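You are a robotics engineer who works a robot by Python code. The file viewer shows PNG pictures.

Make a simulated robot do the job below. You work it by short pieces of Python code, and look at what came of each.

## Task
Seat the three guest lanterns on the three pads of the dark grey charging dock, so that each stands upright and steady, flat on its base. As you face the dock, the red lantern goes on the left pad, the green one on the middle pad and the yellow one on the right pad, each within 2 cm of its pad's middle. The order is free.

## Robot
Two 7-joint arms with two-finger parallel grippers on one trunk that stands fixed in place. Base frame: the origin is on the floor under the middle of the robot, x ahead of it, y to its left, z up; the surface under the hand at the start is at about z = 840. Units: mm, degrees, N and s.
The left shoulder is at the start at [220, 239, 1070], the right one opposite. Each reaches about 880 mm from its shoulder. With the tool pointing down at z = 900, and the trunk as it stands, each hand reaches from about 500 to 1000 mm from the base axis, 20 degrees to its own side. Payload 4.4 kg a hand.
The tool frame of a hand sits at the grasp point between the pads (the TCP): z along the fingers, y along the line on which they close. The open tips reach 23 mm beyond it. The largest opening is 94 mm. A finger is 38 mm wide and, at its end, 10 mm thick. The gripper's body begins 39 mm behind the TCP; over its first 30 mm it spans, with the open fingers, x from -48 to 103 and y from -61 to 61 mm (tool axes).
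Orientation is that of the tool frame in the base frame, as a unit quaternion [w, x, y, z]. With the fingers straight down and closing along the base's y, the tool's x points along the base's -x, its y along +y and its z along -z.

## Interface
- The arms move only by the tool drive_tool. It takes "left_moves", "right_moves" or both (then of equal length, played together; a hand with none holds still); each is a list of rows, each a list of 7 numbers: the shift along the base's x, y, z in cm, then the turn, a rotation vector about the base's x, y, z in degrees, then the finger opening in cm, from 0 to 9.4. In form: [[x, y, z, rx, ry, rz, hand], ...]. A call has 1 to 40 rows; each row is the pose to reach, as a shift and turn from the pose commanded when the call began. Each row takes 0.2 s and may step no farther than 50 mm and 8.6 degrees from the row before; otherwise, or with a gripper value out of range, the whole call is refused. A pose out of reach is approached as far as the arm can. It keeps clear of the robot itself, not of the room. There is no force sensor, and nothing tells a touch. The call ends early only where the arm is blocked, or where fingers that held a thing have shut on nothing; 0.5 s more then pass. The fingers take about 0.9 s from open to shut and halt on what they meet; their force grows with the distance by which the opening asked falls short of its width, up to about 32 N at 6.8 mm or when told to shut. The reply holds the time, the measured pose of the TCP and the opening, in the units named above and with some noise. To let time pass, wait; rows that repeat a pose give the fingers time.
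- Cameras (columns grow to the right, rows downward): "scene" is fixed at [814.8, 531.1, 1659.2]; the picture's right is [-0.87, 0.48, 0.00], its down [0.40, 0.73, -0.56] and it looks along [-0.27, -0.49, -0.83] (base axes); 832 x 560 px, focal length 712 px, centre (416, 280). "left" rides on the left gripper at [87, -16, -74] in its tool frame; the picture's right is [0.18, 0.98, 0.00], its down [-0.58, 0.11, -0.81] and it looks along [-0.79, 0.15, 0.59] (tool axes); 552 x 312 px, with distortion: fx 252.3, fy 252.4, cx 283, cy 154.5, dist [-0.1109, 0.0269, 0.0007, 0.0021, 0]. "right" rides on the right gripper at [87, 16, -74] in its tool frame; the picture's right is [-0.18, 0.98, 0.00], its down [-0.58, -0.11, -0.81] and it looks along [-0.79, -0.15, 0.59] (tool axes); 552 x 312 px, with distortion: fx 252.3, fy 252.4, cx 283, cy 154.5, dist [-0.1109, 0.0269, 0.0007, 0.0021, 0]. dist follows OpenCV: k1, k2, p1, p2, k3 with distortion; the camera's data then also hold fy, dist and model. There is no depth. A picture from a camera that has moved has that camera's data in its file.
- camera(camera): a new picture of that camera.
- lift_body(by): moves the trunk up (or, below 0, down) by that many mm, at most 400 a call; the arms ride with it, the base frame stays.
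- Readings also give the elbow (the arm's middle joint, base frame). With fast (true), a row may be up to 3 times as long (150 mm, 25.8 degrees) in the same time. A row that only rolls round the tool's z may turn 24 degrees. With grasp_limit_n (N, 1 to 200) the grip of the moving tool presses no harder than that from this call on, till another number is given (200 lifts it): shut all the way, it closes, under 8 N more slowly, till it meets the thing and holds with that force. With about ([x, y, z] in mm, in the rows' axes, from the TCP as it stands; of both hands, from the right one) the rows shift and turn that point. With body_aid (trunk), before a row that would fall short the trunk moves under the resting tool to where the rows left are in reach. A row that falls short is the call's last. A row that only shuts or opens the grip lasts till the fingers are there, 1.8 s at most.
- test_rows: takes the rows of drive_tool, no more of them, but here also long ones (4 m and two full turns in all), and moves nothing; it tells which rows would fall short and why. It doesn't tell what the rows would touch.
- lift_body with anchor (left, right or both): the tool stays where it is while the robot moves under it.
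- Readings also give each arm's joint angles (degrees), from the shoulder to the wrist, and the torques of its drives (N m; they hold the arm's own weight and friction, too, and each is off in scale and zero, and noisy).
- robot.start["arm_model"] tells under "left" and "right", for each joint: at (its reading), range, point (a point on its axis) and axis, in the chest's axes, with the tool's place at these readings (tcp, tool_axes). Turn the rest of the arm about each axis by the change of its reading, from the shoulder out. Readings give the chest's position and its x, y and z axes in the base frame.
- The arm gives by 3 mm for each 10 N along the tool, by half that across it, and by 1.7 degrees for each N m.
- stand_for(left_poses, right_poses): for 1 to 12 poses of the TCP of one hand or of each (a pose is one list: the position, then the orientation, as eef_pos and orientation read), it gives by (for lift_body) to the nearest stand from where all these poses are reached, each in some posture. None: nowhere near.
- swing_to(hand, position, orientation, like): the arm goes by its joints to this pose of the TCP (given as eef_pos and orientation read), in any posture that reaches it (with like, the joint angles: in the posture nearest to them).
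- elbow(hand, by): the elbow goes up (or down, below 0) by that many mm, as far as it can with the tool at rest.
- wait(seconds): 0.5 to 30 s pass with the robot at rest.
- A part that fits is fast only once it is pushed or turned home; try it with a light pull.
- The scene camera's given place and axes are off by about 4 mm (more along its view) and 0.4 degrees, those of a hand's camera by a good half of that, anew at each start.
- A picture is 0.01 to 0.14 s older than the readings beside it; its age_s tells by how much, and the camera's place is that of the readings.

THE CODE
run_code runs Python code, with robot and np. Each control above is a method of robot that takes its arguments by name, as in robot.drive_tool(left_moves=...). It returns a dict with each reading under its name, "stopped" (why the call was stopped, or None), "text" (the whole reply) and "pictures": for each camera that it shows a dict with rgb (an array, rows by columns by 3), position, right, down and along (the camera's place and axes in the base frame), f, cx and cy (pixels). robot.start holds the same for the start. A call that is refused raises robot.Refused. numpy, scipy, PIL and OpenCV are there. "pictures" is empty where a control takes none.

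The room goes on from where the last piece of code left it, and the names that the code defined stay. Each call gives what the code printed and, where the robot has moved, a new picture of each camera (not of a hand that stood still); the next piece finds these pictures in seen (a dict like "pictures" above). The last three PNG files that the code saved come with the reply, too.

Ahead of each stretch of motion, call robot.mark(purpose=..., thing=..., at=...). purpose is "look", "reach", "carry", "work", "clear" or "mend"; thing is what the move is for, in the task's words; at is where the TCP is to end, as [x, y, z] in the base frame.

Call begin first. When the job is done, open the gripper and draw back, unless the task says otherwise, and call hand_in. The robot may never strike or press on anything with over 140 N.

Request:
begin()

```text
The code runs in /workdir/runs/start0.
clock: 0.0
left_eef_pos: [433.0, 328.5, 1130.2]
left_orientation: [-0.001, 0.001, 1.0, 0.001]
left_width: 93.9
left_joint angles: [80.6, 141.2, -21.5, 137.5, 139.1, -84.0, 37.5]
left_joint torques: [1.52, 9.87, 5.27, -6.7, -0.02, -0.02, 0.06]
left_elbow: [144.2, 526.4, 1306.0]
right_eef_pos: [451.6, -88.5, 1095.2]
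right_orientation: [0.0, 0.0, 1.0, 0.0]
right_width: 94.0
right_joint angles: [119.6, 55.5, -40.8, 137.6, 119.9, -109.0, 115.5]
right_joint torques: [19.39, 5.14, 8.05, -5.16, -0.16, 0.03, -0.33]
right_elbow: [565.7, -391.4, 1131.0]
trunk travel left (down, up): [-88.0, 300.0]
chest position: [176.7, 0.1, 1079.7]
chest axes: [[0.8286, 0.0, -0.5598], [0.0, 1.0, 0.0], [0.5598, 0.0, 0.8286]]
at 0 s; pictures: scene, right, left
```

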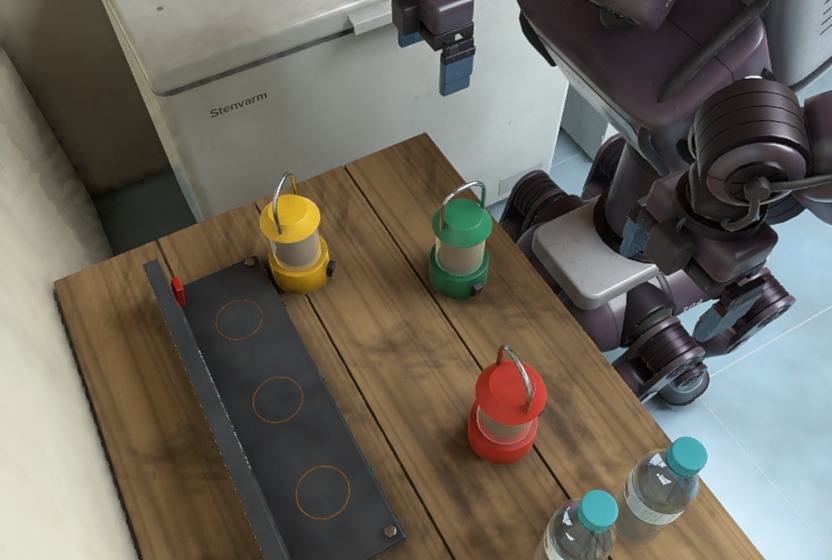

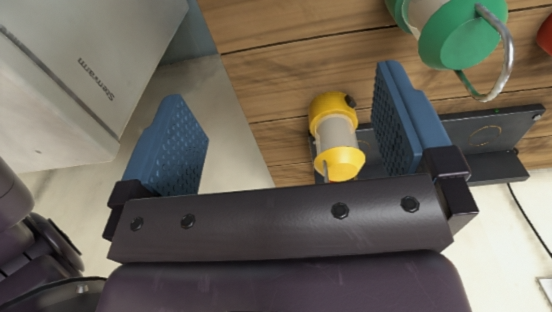

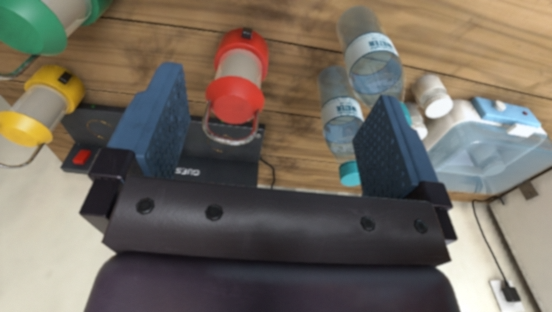

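```python
import cv2, numpy as np
from PIL import Image
st=robot.start
print(st.keys())
for k,v in st['pictures'].items():
    print(k,{a:(b if a!='rgb' else b.shape) for a,b in v.items()})
print(st['arm_model'])
def save(pic,name,box=None,s=2):
    im=pic['rgb'] if isinstance(pic,dict) else pic
    if box: im=im[box[1]:box[3],box[0]:box[2]]
    im=cv2.resize(np.ascontiguousarray(im),None,fx=s,fy=s,interpolation=cv2.INTER_CUBIC)
    Image.fromarray(im).save(name)
P0=st['pictures']
save(P0['scene'],'s.png',s=2)
save(P0['left'],'l.png',s=3)
save(P0['right'],'r.png',s=3)
```

```text
dict_keys(['stopped', 'text', 'clock', 'left_eef_pos', 'left_orientation', 'left_width', 'left_joint angles', 'left_joint torques', 'left_elbow', 'right_eef_pos', 'right_orientation', 'right_width', 'right_joint angles', 'right_joint torques', 'right_elbow', 'trunk travel left (down, up)', 'chest position', 'chest axes', 'pictures', 'arm_model'])
scene {'position': array([ 814.8,  531.1, 1659.2]), 'right': array([-0.8748,  0.4844,  0.    ]), 'down': array([ 0.4019,  0.7258, -0.5583]), 'along': array([-0.2705, -0.4885, -0.8296]), 'f': 712.5, 'cx': 416.0, 'cy': 280.0, 'age_s': 0.032, 'rgb': (560, 832, 3)}
right {'position': array([ 364.8,  -72.9, 1169.1]), 'right': array([ 0.1827,  0.9831, -0.001 ]), 'down': array([ 0.5821, -0.1073,  0.806 ]), 'along': array([ 0.7923, -0.1478, -0.592 ]), 'f': 252.3, 'cx': 283.0, 'cy': 154.5, 'fy': 252.4, 'dist': array([-0.1109,  0.0269,  0.0007,  0.0021,  0.    ]), 'model': 'radial', 'age_s': 0.02, 'rgb': (312, 552, 3)}
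left {'position': array([ 346.6,  314.2, 1203.4]), 'right': array([-1.840e-01,  9.829e-01,  7.000e-04]), 'down': array([0.5811, 0.1083, 0.8066]), 'along': array([ 0.7927,  0.1488, -0.5911]), 'f': 252.3, 'cx': 283.0, 'cy': 154.5, 'fy': 252.4, 'dist': array([-0.1109,  0.0269,  0.0007,  0.0021,  0.    ]), 'model': 'radial', 'age_s': 0.045, 'rgb': (312, 552, 3)}
{'left': {'at': [80.55, 141.21, -21.49, 137.54, 139.11, -84.0, 37.47], 'range': [[-66.0, 170.0], [-23.0, 147.0], [-147.0, 147.0], [2.0, 144.0], [-164.0, 164.0], [-115.0, 115.0], [-172.0, 172.0]], 'point': [[20.0, 170.8, 0.0], [41.6, 239.4, 17.4], [-20.4, 325.3, 54.8], [-150.7, 523.8, 170.2], [-73.2, 471.8, 237.4], [94.2, 329.6, 320.9], [125.0, 329.6, 275.3]], 'axis': [[0.0, -0.9553, -0.2955], [0.1641, -0.2915, 0.9424], [0.5519, -0.7647, -0.3327], [0.7007, 0.6415, -0.3123], [-0.7124, 0.6052, -0.3553], [-0.5042, -0.7936, -0.3406], [-0.5599, 0.0001, 0.8286]], 'slides': [False, False, False, False, False, False, False], 'tcp': [184.9, 329.5, 186.7], 'tool_axes': [[-0.8286, 0.0002, -0.5599], [0.0002, 1.0, 0.0], [0.5599, -0.0001, -0.8286]]}, 'right': {'at': [119.64, 55.52, -40.77, 137.61, 119.89, -108.95, 115.46], 'range': [[-66.0, 170.0], [-23.0, 147.0], [-147.0, 147.0], [2.0, 144.0], [-164.0, 164.0], [-115.0, 115.0], [-172.0, 172.0]], 'point': [[20.0, -170.8, 0.0], [39.0, -235.1, 31.2], [115.6, -288.8, 93.4], [293.6, -390.5, 259.8], [250.2, -288.9, 291.9], [128.3, -88.2, 301.7], [159.1, -88.2, 256.1]], 'axis': [[0.0, -0.9553, 0.2955], [0.4945, -0.2569, -0.8303], [0.6818, -0.4778, 0.5539], [-0.7312, -0.4684, 0.496], [-0.5187, 0.8539, 0.0417], [0.7485, 0.4301, 0.5048], [0.5592, -0.0001, -0.8291]], 'slides': [False, False, False, False, False, False, False], 'tcp': [218.9, -88.2, 167.4], 'tool_axes': [[-0.8291, -0.0001, -0.5592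], [0.0, 1.0, -0.0002], [0.5592, -0.0001, -0.8291]]}}
at 0 s; pictures: s.png, l.png, r.png
```

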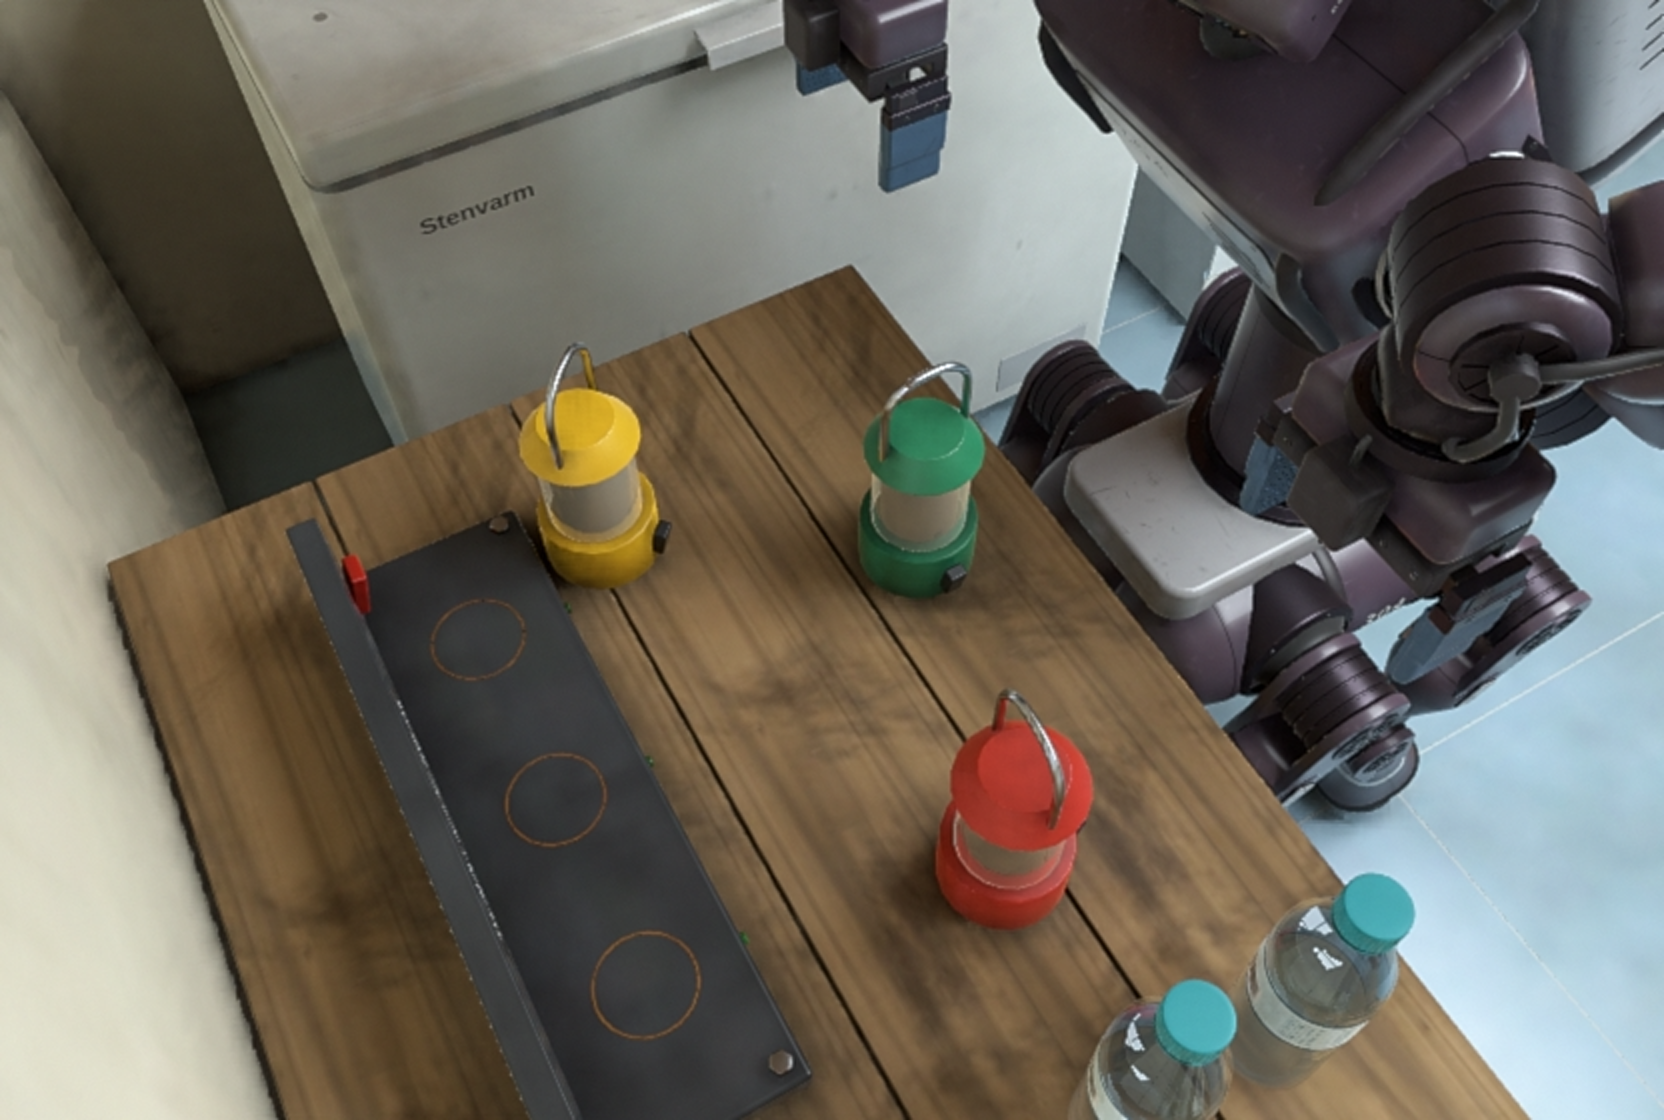

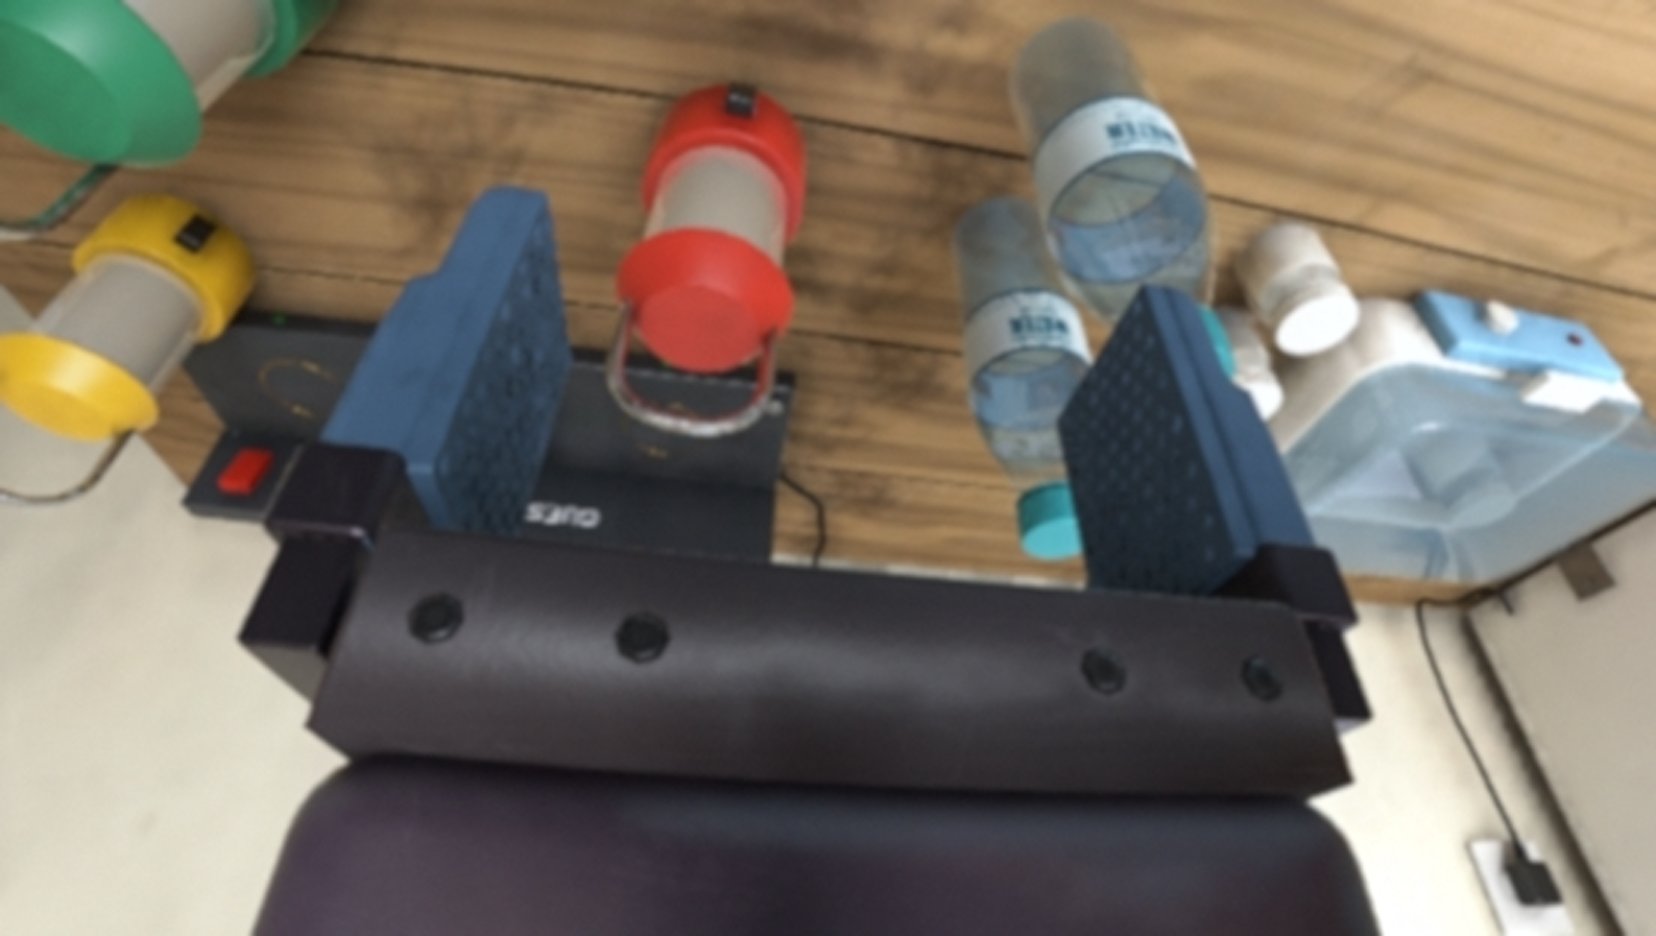

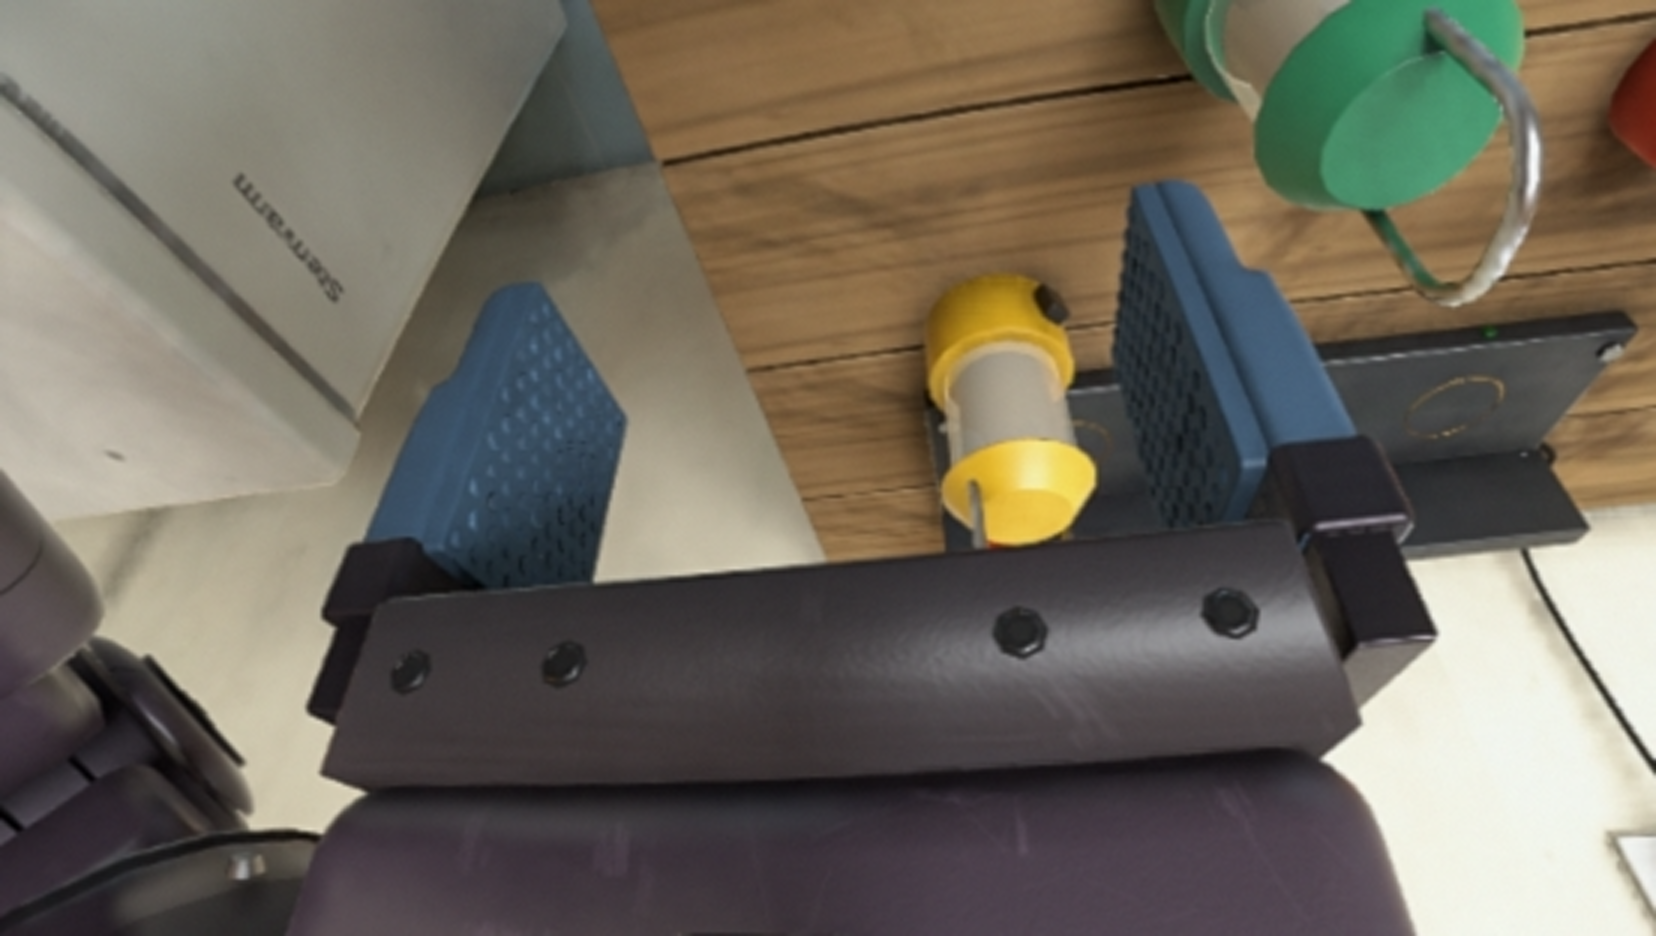

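```python
from scipy.spatial.transform import Rotation as Rot
from scipy.optimize import least_squares
def Kof(p): return np.array([[p['f'],0,p['cx']],[0,p.get('fy',p['f']),p['cy']],[0,0,1.]])
def Rof(p):
    R=np.array([p['right'],p['down'],p['along']],float)
    u,s,vt=np.linalg.svd(R); return u@vt
def ray(p,u,v):
    d=p.get('dist')
    xy=cv2.undistortPointsIter(np.array([[[u,v]]],float),Kof(p),None if d is None else np.array(d),None,None,(3,100,1e-9))[0,0]
    r=Rof(p).T@np.array([xy[0],xy[1],1]); return r/np.linalg.norm(r)
def onz(p,u,v,z):
    r=ray(p,u,v); o=np.array(p['position']); return o+r*(z-o[2])/r[2]
def proj(p,X):
    X=np.atleast_2d(np.array(X,float)); c=(X-p['position'])@Rof(p).T
    d=p.get('dist')
    uv,_=cv2.projectPoints(c,np.zeros(3),np.zeros(3),Kof(p),None if d is None else np.array(d))
    return uv[:,0]
def tri(obs):
    A=np.zeros((3,3));b=np.zeros(3)
    for p,u,v in obs:
        r=ray(p,u,v);M=np.eye(3)-np.outer(r,r);A+=M;b+=M@p['position']
    X=np.linalg.solve(A,b)
    return X.round(1),[ (proj(p,X)[0]-[u,v]).round(1) for p,u,v in obs]
S,L,R_=P0['scene'],P0['left'],P0['right']
save(S,'a.png',(240,160,350,310),8)
save(S,'b.png',(405,165,515,315),8)
save(S,'c.png',(455,330,565,480),8)
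print('bolt',tri([(S,390.3,531),(L,258.3,135.6),(R_,536.3,117.3)]))
print('left pad',tri([(S,323,492.3),(R_,485,135.6)]))
print('ycap',tri([(S,288.5,211.5),(R_,342.5,172),(L,19,133)]))
print('gcap',tri([(S,462.5,214),(R_,470,43)]))
print('rcap',tri([(S,511,382.5),(L,233.6,109)]))
```

```text
bolt (array([743.3, 335.2, 863.5]), [array([-4. ,  0.3]), array([-0.8, -1.2]), array([ 3.5, -0.5])])
left pad (array([787.5, 259.1, 858.4]), [array([-2.6, -0.9]), array([ 1.4, -1. ])])
ycap (array([680.8, -42.5, 971.4]), [array([-1.5, -0.7]), array([ 1.2, -2.7]), array([-1.2,  1.4])])
gcap (array([495. ,  66.8, 972.9]), [array([-2.2, -0.4]), array([ 2.9, -2.7])])
rcap (array([568.1, 293.1, 977.9]), [array([0.7, 0.9]), array([-0.9,  0.2])])
at 0 s; pictures: a.png, b.png, c.png
```

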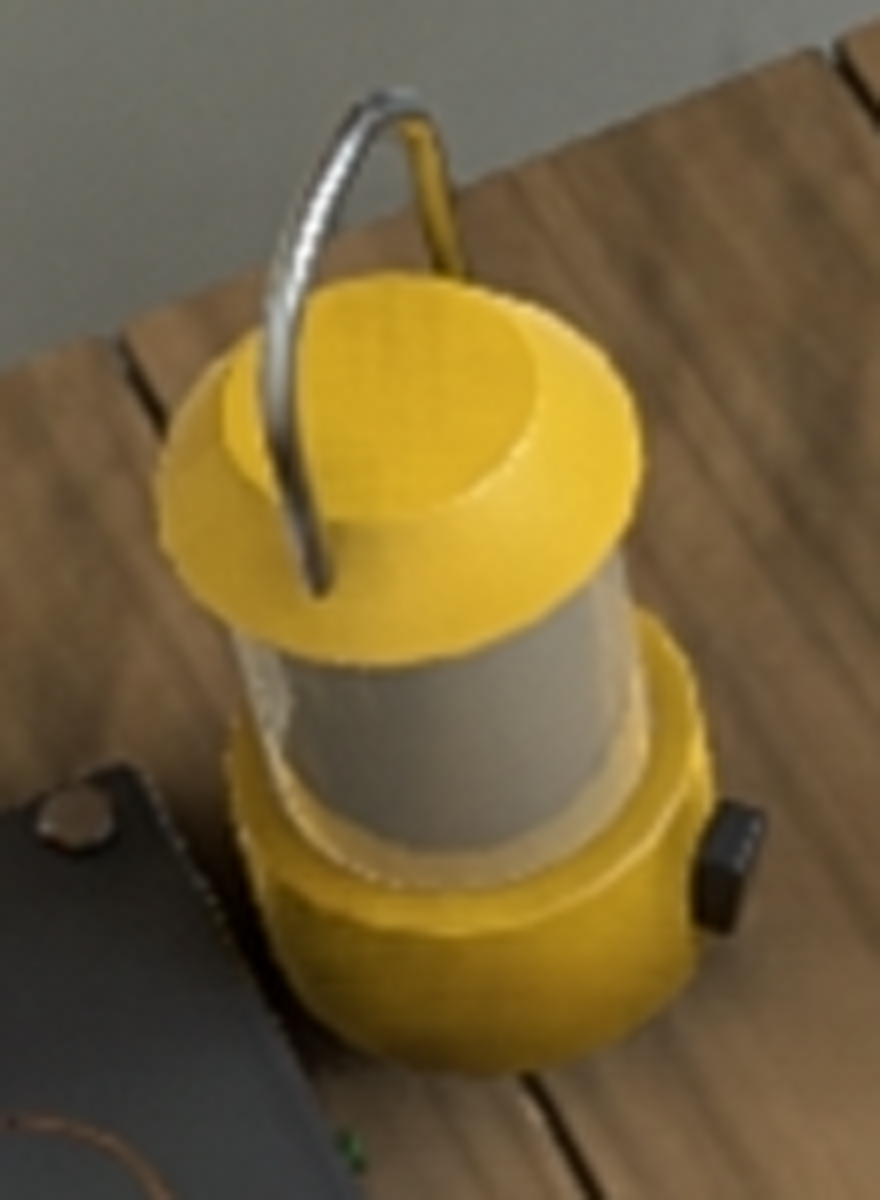

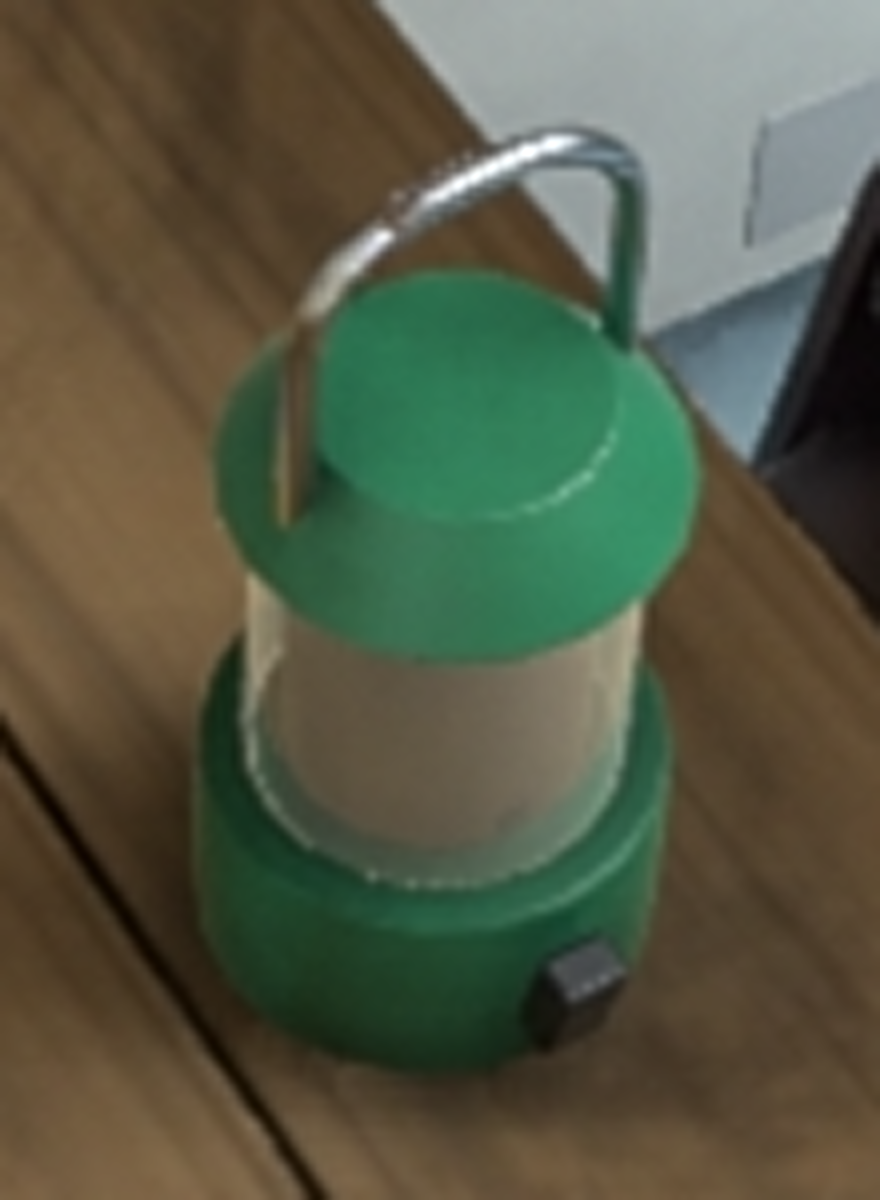

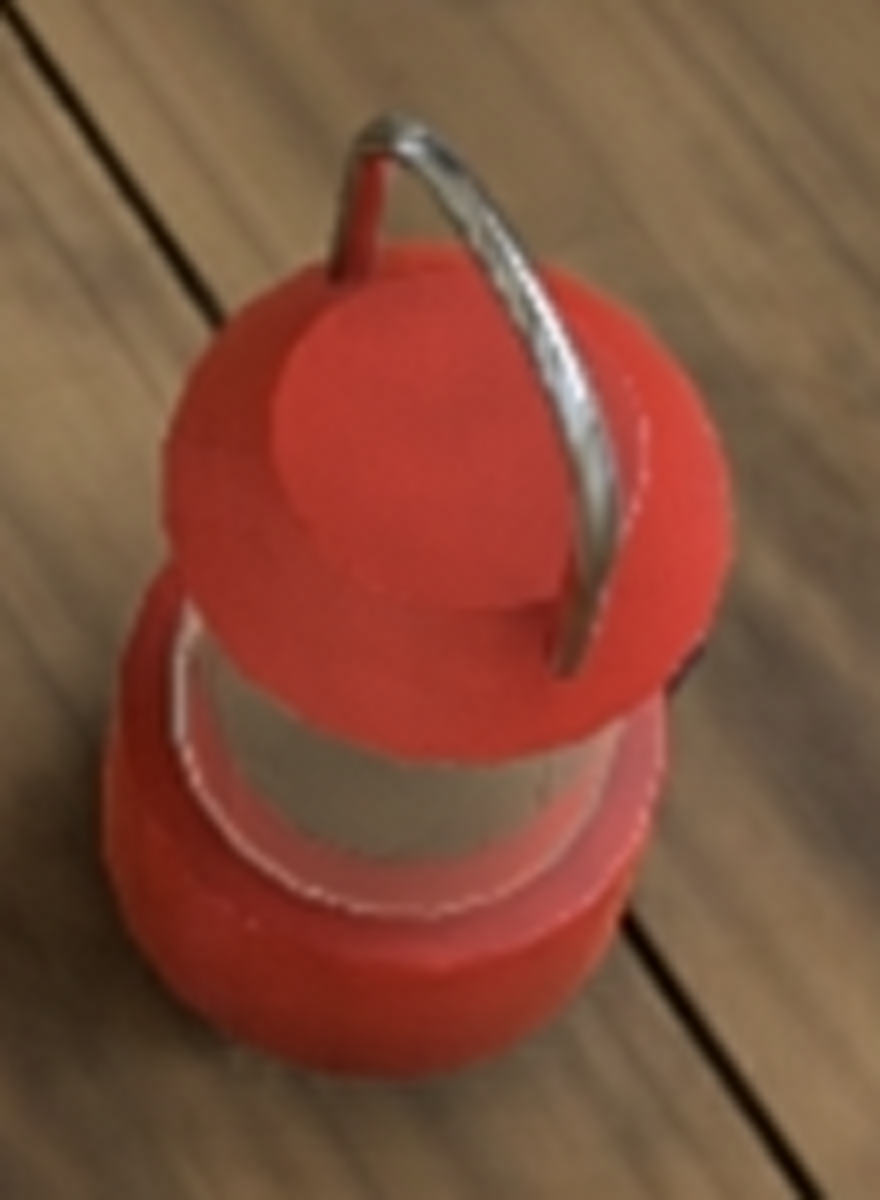

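```python
save(L,'a.png',(190,15,290,160),8)
save(R_,'b.png',(375,0,535,115),8)
save(R_,'c.png',(290,80,390,190),8)
```

```text
at 0 s; pictures: a.png, b.png, c.png
```

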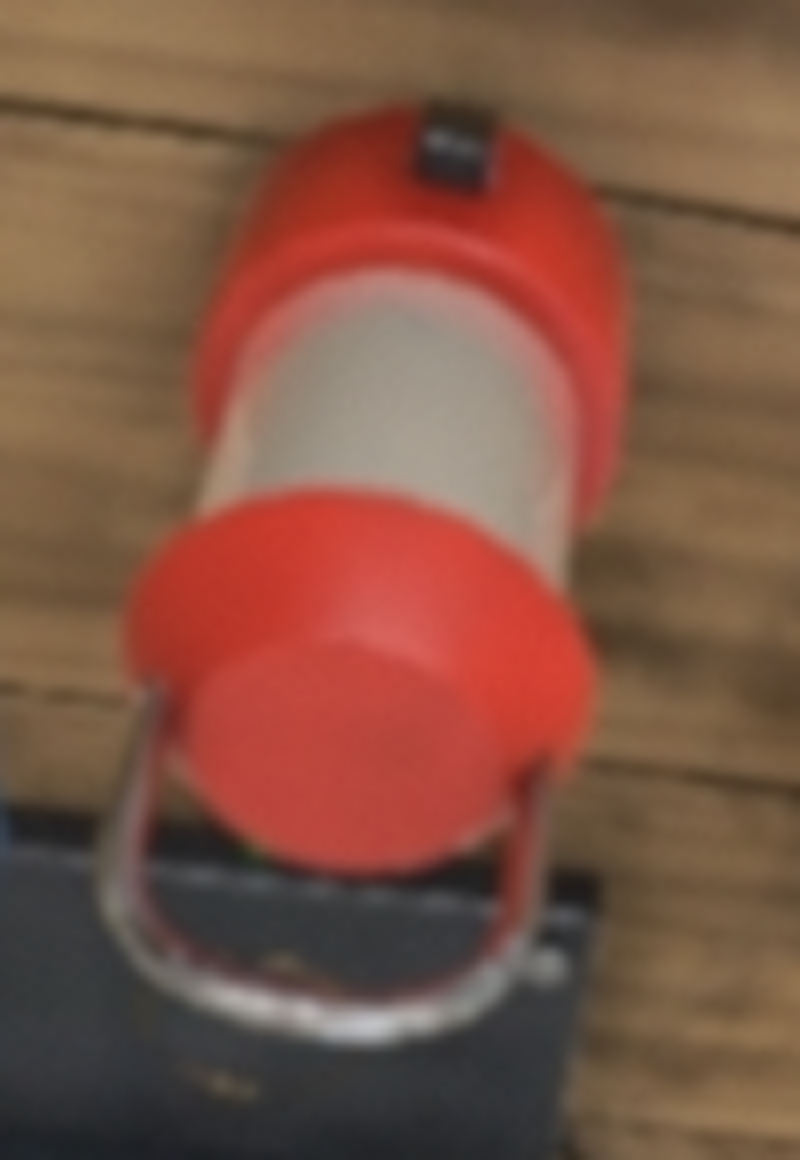

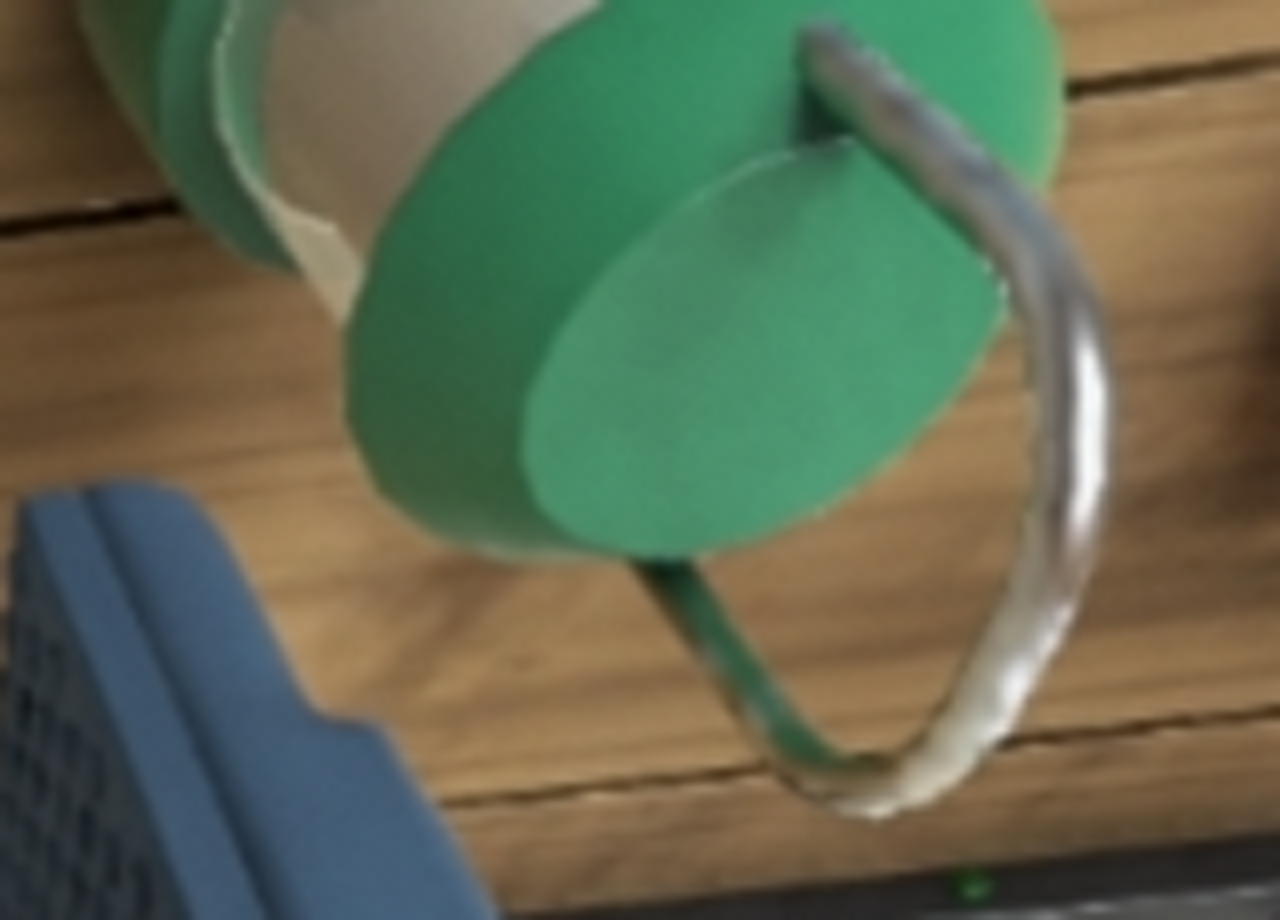

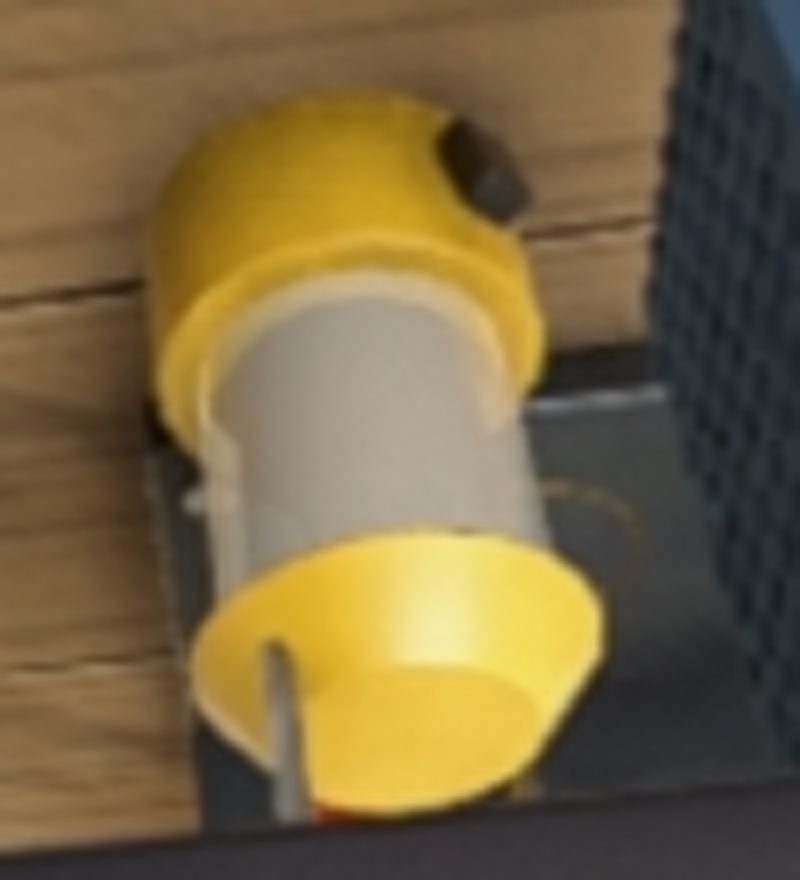

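```python
def cp(b,pts,s=8): return [(b[0]+(x+.5)/s-.5,b[1]+(y+.5)/s-.5) for x,y in pts]
Y,G,Rd=(240,160),(405,165),(455,330)
circ=[ # cam, lantern, ring, pts
('S','y','top',cp(Y,[(222,400),(310,290),(400,272),(480,290),(540,380),(520,460),(460,505),(380,520),(250,475)])),
('S','y','rim',cp(Y,[(158,490),(175,570),(250,640),(370,667),(500,635),(600,560),(643,460),(610,365)])),
('S','y','bot',cp(Y,[(330,1020),(400,1062),(480,1078),(620,1040),(685,975)])),
('S','y','gl',cp(Y,[(300,825),(360,870),(440,885),(550,862),(620,805)])),
('S','g','top',cp(G,[(350,305),(460,270),(570,300),(620,400),(590,470),(470,520),(370,495)])),
('S','g','rim',cp(G,[(215,470),(240,560),(330,635),(460,662),(580,635),(670,560),(700,470),(660,365),(245,370)])),
('S','g','bot',cp(G,[(215,950),(300,1035),(440,1072),(510,1060)])),
('S','g','gl',cp(G,[(255,770),(310,845),(440,885),(560,845),(620,775)])),
('S','r','top',cp(Rd,[(272,420),(310,320),(420,265),(645,430),(620,540),(480,610),(370,585),(300,510)])),
('S','r','rim',cp(Rd,[(162,480),(190,600),(300,720),(470,765),(620,725),(705,640),(735,520),(690,370),(580,275),(220,330)])),
('S','r','bot',cp(Rd,[(105,860),(160,980),(260,1050),(380,1080),(500,1050),(600,955)])),
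('S','r','gl',cp(Rd,[(180,720),(230,835),(310,892),(420,912),(520,880)])),
('L','r','top',cp((190,15),[(187,740),(240,665),(340,637),(450,680),(500,770),(460,845),(360,872),(250,835)])),
('L','r','rim',cp((190,15),[(125,630),(170,535),(330,487),(470,520),(570,610),(598,690)])),
('L','r','bot',cp((190,15),[(290,155),(400,107),(540,145),(610,220)])),
('L','r','gl',cp((190,15),[(260,335),(320,285),(400,268),(500,300),(560,370)])),
('R','g','top',cp((375,0),[(523,440),(560,320),(660,215),(770,155),(1000,310),(930,430),(820,515),(700,553),(580,535)])),
('R','g','rim',cp((375,0),[(345,370),(380,240),(460,115),(570,25),(385,495),(460,545),(1063,100),(1045,10)])),
('R','y','top',cp((290,80),[(330,690),(430,663),(520,690),(542,730),(500,785),(400,813),(330,800)])),
('R','y','rim',cp((290,80),[(192,670),(240,590),(340,540),(440,528),(550,555),(605,620)])),
('R','y','bot',cp((290,80),[(165,190),(240,120),(340,90),(430,105)])),
('R','y','gl',cp((290,80),[(215,350),(280,292),(370,268),(460,290),(510,360)])),
('L','y','rim',cp((0,0),[(20,333),(70,342),(120,367),(152,395),(158,415)],3)),
('L','y','bot',cp((0,0),[(130,200),(165,195),(235,228),(255,265)],3)),
('L','g','rim',cp((0,0),[(130,12),(170,55),(197,110),(195,150)],3)),
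('S','pl','pad',cp((0,0),[(592,985),(610,945),(650,932),(690,950),(700,985),(680,1025),(640,1038),(603,1018)],2)),
('S','pm','pad',cp((0,0),[(505,805),(525,765),(560,754),(597,770),(606,795),(588,832),(550,845),(515,830)],2)),
('S','pr','pad',cp((0,0),[(431,645),(450,611),(485,599),(517,611),(525,635),(505,668),(470,679),(440,667)],2)),
('R','pl','pad',cp((0,0),[(1408,420),(1430,392),(1480,378),(1503,390),(1480,418),(1435,437)],3)),
('L','pr','pad',cp((0,0),[(262,372),(285,359),(320,368),(303,412)],3)),
]
pts=[('bolt',[('S',390,530.8),('L',257.6,135.2),('R',536.3,117.3)]),
 ('corner',[('S',404.2,537.5),('L',264.2,128.8),('R',545.5,108.8)]),
 ('led',[('S',372,468.8),('R',496.2,110.2),('L',221.5,121)]),
 ('ledr',[('S',283.3,303.3),('L',92.5,106.3)]),
 ('bolt2',[('S',249,261.8),('R',313.8,142)]),
]
cams0={'S':S,'L':L,'R':R_}
def camadj(p,d):
    q=dict(p); Rm=Rot.from_rotvec(np.radians(d[3:])).as_matrix()
    q['position']=p['position']+d[:3]
    for k in('right','down','along'): q[k]=Rm@p[k]
    return q
names=['y','g','r','pl','pm','pr']; rings=['top','rim','bot','gl','pad']
x0=np.r_[[681,-42,495,67,568,293,787,259,790,130,790,0],[975,24,955,37,840,38,885,31,858,33],np.zeros(18),np.ravel([tri([(cams0[c],u,v) for c,u,v in o])[0] for n,o in pts])]
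def unpack(x):
    return dict(zip(names,x[:12].reshape(-1,2))),dict(zip(rings,x[12:22].reshape(-1,2))),{k:camadj(cams0[k],x[22+6*i:28+6*i]) for i,k in enumerate('SLR')},x[40:].reshape(-1,3)
th=np.linspace(0,2*np.pi,361)
def ringpts(c,z,r): return np.c_[c[0]+r*np.cos(th),c[1]+r*np.sin(th),np.full_like(th,z)]
def sdist(uv,P):
    out=[]
    for q in P:
        i=np.argmin(((uv[:-1]+uv[1:])/2-q).__pow__(2).sum(1)); t=uv[i+1]-uv[i]; t/=np.linalg.norm(t)
        d=q-uv[i]; out.append(t[0]*d[1]-t[1]*d[0])
    return out
def res(x):
    C,Rg,cm,X=unpack(x); r=[]
    for c,l,g,P in circ: r+=sdist(proj(cm[c],ringpts(C[l],*Rg[g])),np.array(P))
    for (n,o),Xi in zip(pts,X):
        for c,u,v in o: r+=list((proj(cm[c],Xi)[0]-[u,v])*1.5)
    r+=list(x[22:40]/np.r_[[4]*3,[.4]*3,[2.5]*3,[.3]*3,[2.5]*3,[.3]*3])
    return np.array(r)
sol=least_squares(res,x0)
C,Rg,cm,X=unpack(sol.x)
np.set_printoptions(precision=1,suppress=True)
print(C,Rg,X,sol.x[22:40].round(2).tolist(),np.std(sol.fun),sep='\n')
```

```text
{'y': array([685.2, -46. ]), 'g': array([499.3,  66.5]), 'r': array([572.8, 290.9]), 'pl': array([791.5, 257.7]), 'pm': array([792.1, 127.6]), 'pr': array([792. ,  -2.7])}
{'top': array([973.3,  24.9]), 'rim': array([954.9,  38.4]), 'bot': array([838.7,  39.1]), 'gl': array([884.3,  31.5]), 'pad': array([857.7,  30.5])}
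[[746.1 333.6 861.6]
 [734.4 346.  853.9]
 [730.1 258.  848.5]
 [730.9  -2.2 849.5]
 [747.  -81.6 859.9]]
[2.37, 0.85, -1.14, -0.25, -0.29, -0.02, -1.3, -1.1, -0.03, -0.18, -0.04, -0.01, 0.38, 0.77, 0.48, 0.05, 0.1, -0.01]
0.3941800111249358
at 0 s; pictures: none, as the robot has not moved
```

```python
bail={'y':[('S',cp(Y,[(318,590),(290,490),(277,390),(287,280),(325,190),(365,120),(395,105),(420,135),(450,270)])),('R',cp((290,80),[(275,645),(285,730),(292,810)])),('L',cp((0,0),[(130,432),(105,462),(75,490),(40,500),(5,497)],3))],
'g':[('S',cp(G,[(293,520),(298,420),(305,325),(345,262),(420,205),(500,162),(565,143),(620,170),(625,250),(620,340)])),('R',cp((375,0),[(825,45),(920,140),(1020,230),(1068,340),(1070,480),(1040,610),(980,720),(920,780),(865,793),(795,760),(730,670),(665,570)]))],
'r':[('S',cp(Rd,[(352,275),(365,190),(390,130),(440,170),(510,275),(570,390),(598,490),(592,570),(570,670)])),('L',cp((190,15),[(155,690),(135,790),(120,880),(150,950),(250,1000),(360,1025),(460,1005),(515,950),(528,850),(540,770)]))]}
def onplane(p,u,v,c,phi):
    n=np.array([-np.sin(phi),np.cos(phi),0]);r=ray(p,u,v);o=p['position']
    Xp=o+r*((np.r_[c,0]-o)@n)/(r@n); return [(Xp[:2]-c)@[np.cos(phi),np.sin(phi)],Xp[2]]
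def bailpts(c,phi,w,z1,h):
    t=np.linspace(0,np.pi,60)
    s=np.r_[np.full(20,w),w*np.cos(t)[1:-1],np.full(20,-w)]; z=np.r_[np.linspace(955,z1,20),z1+h*np.sin(t)[1:-1],np.linspace(z1,955,20)]
    return np.c_[c[0]+s*np.cos(phi),c[1]+s*np.sin(phi),z]
def res2(x):
    r=[]
    for i,k in enumerate('ygr'):
        for c,P in bail[k]: r+=sdist(proj(cm[c],bailpts(C[k],x[i],*x[3:])),np.array(P))
    return r
s2=least_squares(res2,[np.radians(45),np.radians(10),np.radians(90),30,995,20])
print(np.degrees(s2.x[:3]),s2.x[3:],np.std(s2.fun))
PHI=dict(zip('ygr',np.degrees(s2.x[:3])))
for i,k in enumerate('ygr'):
    for c,P in bail[k]: print(k,c,np.array([onplane(cm[c],u,v,C[k],s2.x[i]) for u,v in P]).round(0).tolist())
Sc,Lc,Rc=cm['S'],cm['L'],cm['R']
print('wall top right front',tri([(Sc,157.3,259.5),(Lc,61.5,167)]))
print('wall foot',onz(Sc,186,286,857.7))
print('red btn',tri([(Sc,179,292),(Lc,81.5,157)]))
print('bottle',tri([(Sc,598,508),(Lc,351,175)]))
print('bottle2',onz(Sc,687,453,1060),onz(Sc,598,508,1060))
print('table',[onz(Sc,*q,839) for q in [(54,283),(425,132),(759,559),(140,559)]])
print('switch',tri([(Sc,331,268),(Rc,350.5,101)]))
```

```text
[46.3  2.6 85. ] [ 30.5 999.2  25.7] 0.5206203220478645
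y S [[32.0, 964.0], [33.0, 989.0], [29.0, 1008.0], [19.0, 1021.0], [2.0, 1023.0], [-14.0, 1021.0], [-24.0, 1014.0], [-29.0, 1002.0], [-29.0, 970.0]]
y R [[-31.0, 964.0], [-31.0, 982.0], [-32.0, 998.0]]
y L [[31.0, 967.0], [29.0, 988.0], [26.0, 1008.0], [17.0, 1020.0], [5.0, 1024.0]]
g S [[30.0, 962.0], [30.0, 986.0], [29.0, 1008.0], [23.0, 1018.0], [10.0, 1023.0], [-4.0, 1024.0], [-16.0, 1021.0], [-27.0, 1008.0], [-30.0, 988.0], [-31.0, 966.0]]
g R [[-31.0, 966.0], [-30.0, 985.0], [-30.0, 1002.0], [-26.0, 1013.0], [-17.0, 1020.0], [-6.0, 1024.0], [7.0, 1024.0], [18.0, 1021.0], [25.0, 1015.0], [31.0, 1003.0], [31.0, 987.0], [30.0, 969.0]]
r S [[-30.0, 967.0], [-30.0, 990.0], [-27.0, 1011.0], [-16.0, 1020.0], [2.0, 1023.0], [18.0, 1020.0], [28.0, 1010.0], [31.0, 993.0], [32.0, 964.0]]
r L [[-31.0, 965.0], [-30.0, 987.0], [-29.0, 1005.0], [-22.0, 1017.0], [-7.0, 1023.0], [9.0, 1024.0], [22.0, 1018.0], [30.0, 1005.0], [30.0, 985.0], [31.0, 967.0]]
wall top right front (array([853. , -88.7, 926.8]), [array([0.1, 0.5]), array([-0.3,  0.1])])
wall foot [835.8 -86.3 857.7]
red btn (array([845.4, -50.9, 899.5]), [array([-0.2, -0.8]), array([ 0.5, -0.1])])
bottle (array([ 595.7,  447.4, 1036.8]), [array([-0.5, -0.3]), array([ 0.3, -0. ])])
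bottle2 [ 507.5  450.3 1060. ] [ 603.8  451.  1060. ]
table [array([ 995. , -195.4,  839. ]), array([ 401.7, -199. ,  839. ]), array([405. , 551.1, 839. ]), array([998.2, 221.3, 839. ])]
switch (array([652.9, -15. , 861.3]), [array([-0.1, -0. ]), array([ 0., -0.])])
at 0 s; pictures: none, as the robot has not moved
```

```python
from scipy.special import comb
cmd={'left':np.r_[st['left_eef_pos'],0,94.],'right':np.r_[st['right_eef_pos'],0,94.]}  # x,y,z,yaw,opening
def torows(h,poses):
    c=cmd[h]; return [[*((np.array(p[:3])-c[:3])/10).tolist(),0.,0.,float(p[3]-c[3]),float(np.clip(p[4]/10,0,9.4))] for p in poses]
def show(r):
    print('stopped',r['stopped'])
    for h in('left','right'): print(h,r[h+'_eef_pos'],r[h+'_orientation'],r[h+'_width'],r[h+'_joint angles'],r[h+'_joint torques'],r[h+'_elbow'])
ZG=1019.; DZ=19.
g,y,r_=C['g'],C['y'],C['r']
seq=[[*g,1070,PHI['g'],50],[*g,ZG,PHI['g'],50],[*g,1075,PHI['g'],0],[*C['pm'],1075,20,0],[*C['pm'],ZG+DZ,20,0],[*C['pm'],1095,20,50],[*y,1085,PHI['y'],50],[*y,ZG,PHI['y'],50],[*y,1070,PHI['y'],0],[*C['pr'],1070,PHI['y'],0],[*C['pr'],ZG+DZ,PHI['y'],0],[*C['pr'],1110,PHI['y'],50]]
print(robot.test_rows(right_moves=torows('right',seq))['text'])
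for yaw in (85,-95):
    seq=[[*r_,1080,yaw,50],[*r_,ZG,yaw,50],[*r_,1075,yaw,0],[*C['pl'],1075,yaw,0],[*C['pl'],ZG+DZ,yaw,0],[*C['pl'],1110,yaw,50]]
    print(yaw,robot.test_rows(left_moves=torows('left',seq))['text'])
```

```text
every row is in reach
85 left hand would fall short: row 4, 5, 6 (row 4: joint 2 at its end (1 is at the shoulder); short by 18.0 mm and 0.0 degrees; another posture of the arm reaches the last pose; with body_aid the robot looks for a place from which the rows are in reach)
-95 left hand would fall short: row 4, 5, 6 (row 4: joint 2 at its end (1 is at the shoulder); short by 19.0 mm and 0.0 degrees; another posture of the arm reaches the last pose; with body_aid the robot looks for a place from which the rows are in reach)
at 0 s; pictures: scene
```

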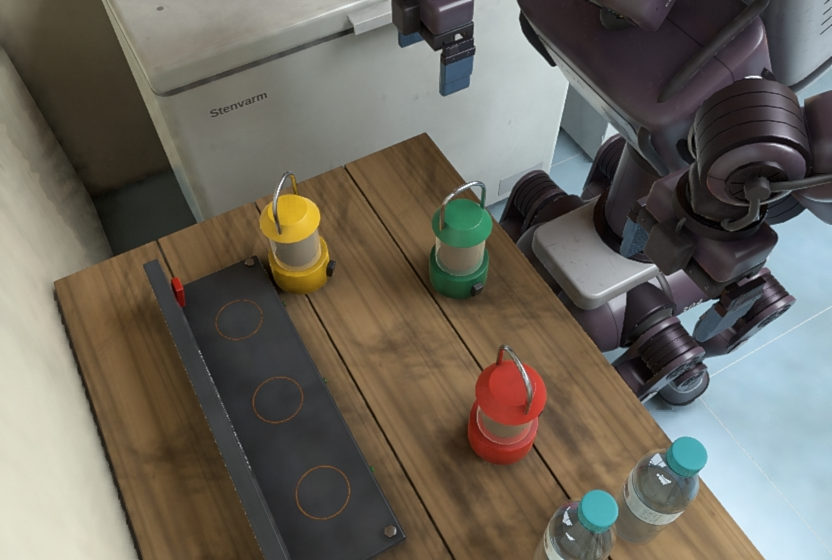

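```python
AM=st['arm_model']
def fk(h,q,rd=st):
    m=AM[h];T=np.eye(4);P=[]
    for i in range(7):
        p=np.array(m['point'][i]);P.append((T@np.r_[p,1])[:3])
        a=np.array(m['axis'][i]);a=a/np.linalg.norm(a)
        Rm=Rot.from_rotvec(a*np.radians(q[i]-m['at'][i])).as_matrix()
        Ti=np.eye(4);Ti[:3,:3]=Rm;Ti[:3,3]=p-Rm@p;T=T@Ti
    Cx=np.array(rd['chest axes']).T;c0=np.array(rd['chest position'])
    return c0+Cx@(T@np.r_[m['tcp'],1])[:3],Cx@T[:3,:3]@np.array(m['tool_axes']).T,c0+np.array(P)@Cx.T
def Ryaw(yaw): return Rot.from_euler('z',yaw,degrees=True).as_matrix()@np.diag([-1.,1,-1])
def quat(yaw): q=Rot.from_matrix(Ryaw(yaw)).as_quat(); return [q[3],*q[:3]]
def ik(h,p,yaw,q0,w=.02):
    lo,hi=np.array(AM[h]['range']).T
    def f(q):
        a,b,_=fk(h,q); return np.r_[a-p,Rot.from_matrix(b@Ryaw(yaw).T).as_rotvec()*300,(q-q0)*w]
    s=least_squares(f,np.clip(q0,lo+1,hi-1),bounds=(lo,hi)); return s.x,np.linalg.norm(s.fun[:6])
print(fk('left',st['left_joint angles']))
rng=np.random.default_rng(0)
lo,hi=np.array(AM['left']['range']).T
q0=np.array(st['left_joint angles'])
for p in ([*r_,1080],[*C['pl'],1075]):
    print(p)
    for i in range(8):
        q,e=ik('left',np.array(p),85,q0 if i==0 else rng.uniform(lo,hi))
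        if e<1: print(q,fk('left',q)[2][3])
def path(start,wps,vmax=36.,rmax=7.5,blend=30.,n=None):
    # polyline in (x,y,z,yaw,opening) with rounded corners and smooth speed
    W=[np.array(start,float)]+[np.array(w,float) for w in wps]
    D=[W[0]]
    for i in range(1,len(W)-1):
        a,b,c=W[i-1],W[i],W[i+1]
        la,lc=np.linalg.norm((b-a)[:3]),np.linalg.norm((c-b)[:3])
        p0=b+(a-b)*min(blend/la,.5);p2=b+(c-b)*min(blend/lc,.5)
        D+=[(1-t)**2*p0+2*t*(1-t)*b+t*t*p2 for t in np.linspace(0,1,15)]
    D=np.array(D+[W[-1]]);d=np.diff(D,axis=0)
    s=np.r_[0,np.cumsum(np.maximum(np.linalg.norm(d[:,:3],axis=1)/vmax,abs(d[:,3])/rmax)+1e-9)]
    n=n or max(3,int(np.ceil(s[-1]*1.5)))
    t=np.arange(1,n+1)/n;u=(3*t*t-2*t**3)*s[-1]
    return np.array([np.interp(u,s,D[:,k]) for k in range(5)]).T
for yaw in (85,-95):
    a=path(cmd['left'],[[*r_,1080,yaw,50],[*r_,ZG,yaw,50]],n=14)
    b=path(a[-1],[[*r_,1075,yaw,0],[*C['pl'],1075,yaw,0],[*C['pl'],ZG+DZ,yaw,0]],n=16)
    print(robot.test_rows(left_moves=torows('left',np.r_[a,b]))['text'])
seq=[[*r_,1080,85,50],[*r_,ZG,85,50],[*r_,1075,85,0],[*C['pl'],1075,85,0],[*C['pl'],ZG+DZ,85,0],[*C['pl'],1090,85,50]]
print(robot.test_rows(right_moves=torows('right',seq))['text'])
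```

```text
(array([ 434.6,  329.7, 1131.2]), array([[-1., -0.,  0.],
       [-0.,  1., -0.],
       [-0., -0., -1.]]), array([[ 193.3,  170.9, 1068.5],
       [ 220.9,  239.5, 1070.8],
       [ 190.5,  325.4, 1136.5],
       [ 147. ,  524. , 1305. ],
       [ 248.9,  472. , 1317.4],
       [ 434.4,  329.8, 1293.2],
       [ 434.4,  329.8, 1238.1]]))
[np.float64(572.798649452923), np.float64(290.8898319146194), 1080]
[ 30.8 147.    6.1 120.8 139.3 -65.  118.2] [ 290.8  450.4 1366.4]
[ 30.8 147.    6.1 120.8 139.3 -65.  118.2] [ 290.8  450.5 1366.4]
[ 86.6  84.8 -18.6 124.4 -71.8 115.  -29.5] [ 417.4  559.7 1086.9]
[ 142.4  -19.1   87.5  126.3 -108.7 -106.1    4.2] [ 490.4  -29.3 1136.7]
[ -8.2 122.1  60.6 118.9 117.8 -89.  137.6] [ 340.5  548.6 1233.3]
[ 16.1 127.9  32.3 119.9 -56.2  81.2 -46.9] [ 323.1  529.3 1277.2]
[-20.5 121.1  73.9 118.6 -64.3  91.5 -41.1] [ 346.1  552.7 1219.1]
[ 30.1 143.9   8.7 120.7 -43.4  67.2 -59.1] [ 294.6  465.2 1354.6]
[np.float64(791.4692494602214), np.float64(257.66643771357116), 1075]
[ 130.2   -6.3   79.5   82.1   95.   115.  -141.9] [ 553.6   49.6 1093.5]
[127.2  70.7 -74.6  82.1 -78.6  99.8 -53.7] [ 515.9  458.4 1172. ]
[133.9  71.4 -85.4  82.1 -74.   95.2 -54.8] [ 509.4  456.  1197. ]
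left hand would fall short: row 27, 28, 29, 30 (row 27: joint 2 at its end (1 is at the shoulder); short by 20.0 mm and 0.0 degrees; another posture of the arm reaches the last pose; with body_aid the robot looks for a place from which the rows are in reach)
every row is in reach
right hand would fall short: row 1, 4, 5, 6 (row 1: the arm would meet the robot's body; short by 10.0 mm and 2.0 degrees; no clear posture reaches the last pose from here; with body_aid the robot looks for a place from which the rows are in reach)
at 0 s; pictures: scene
```

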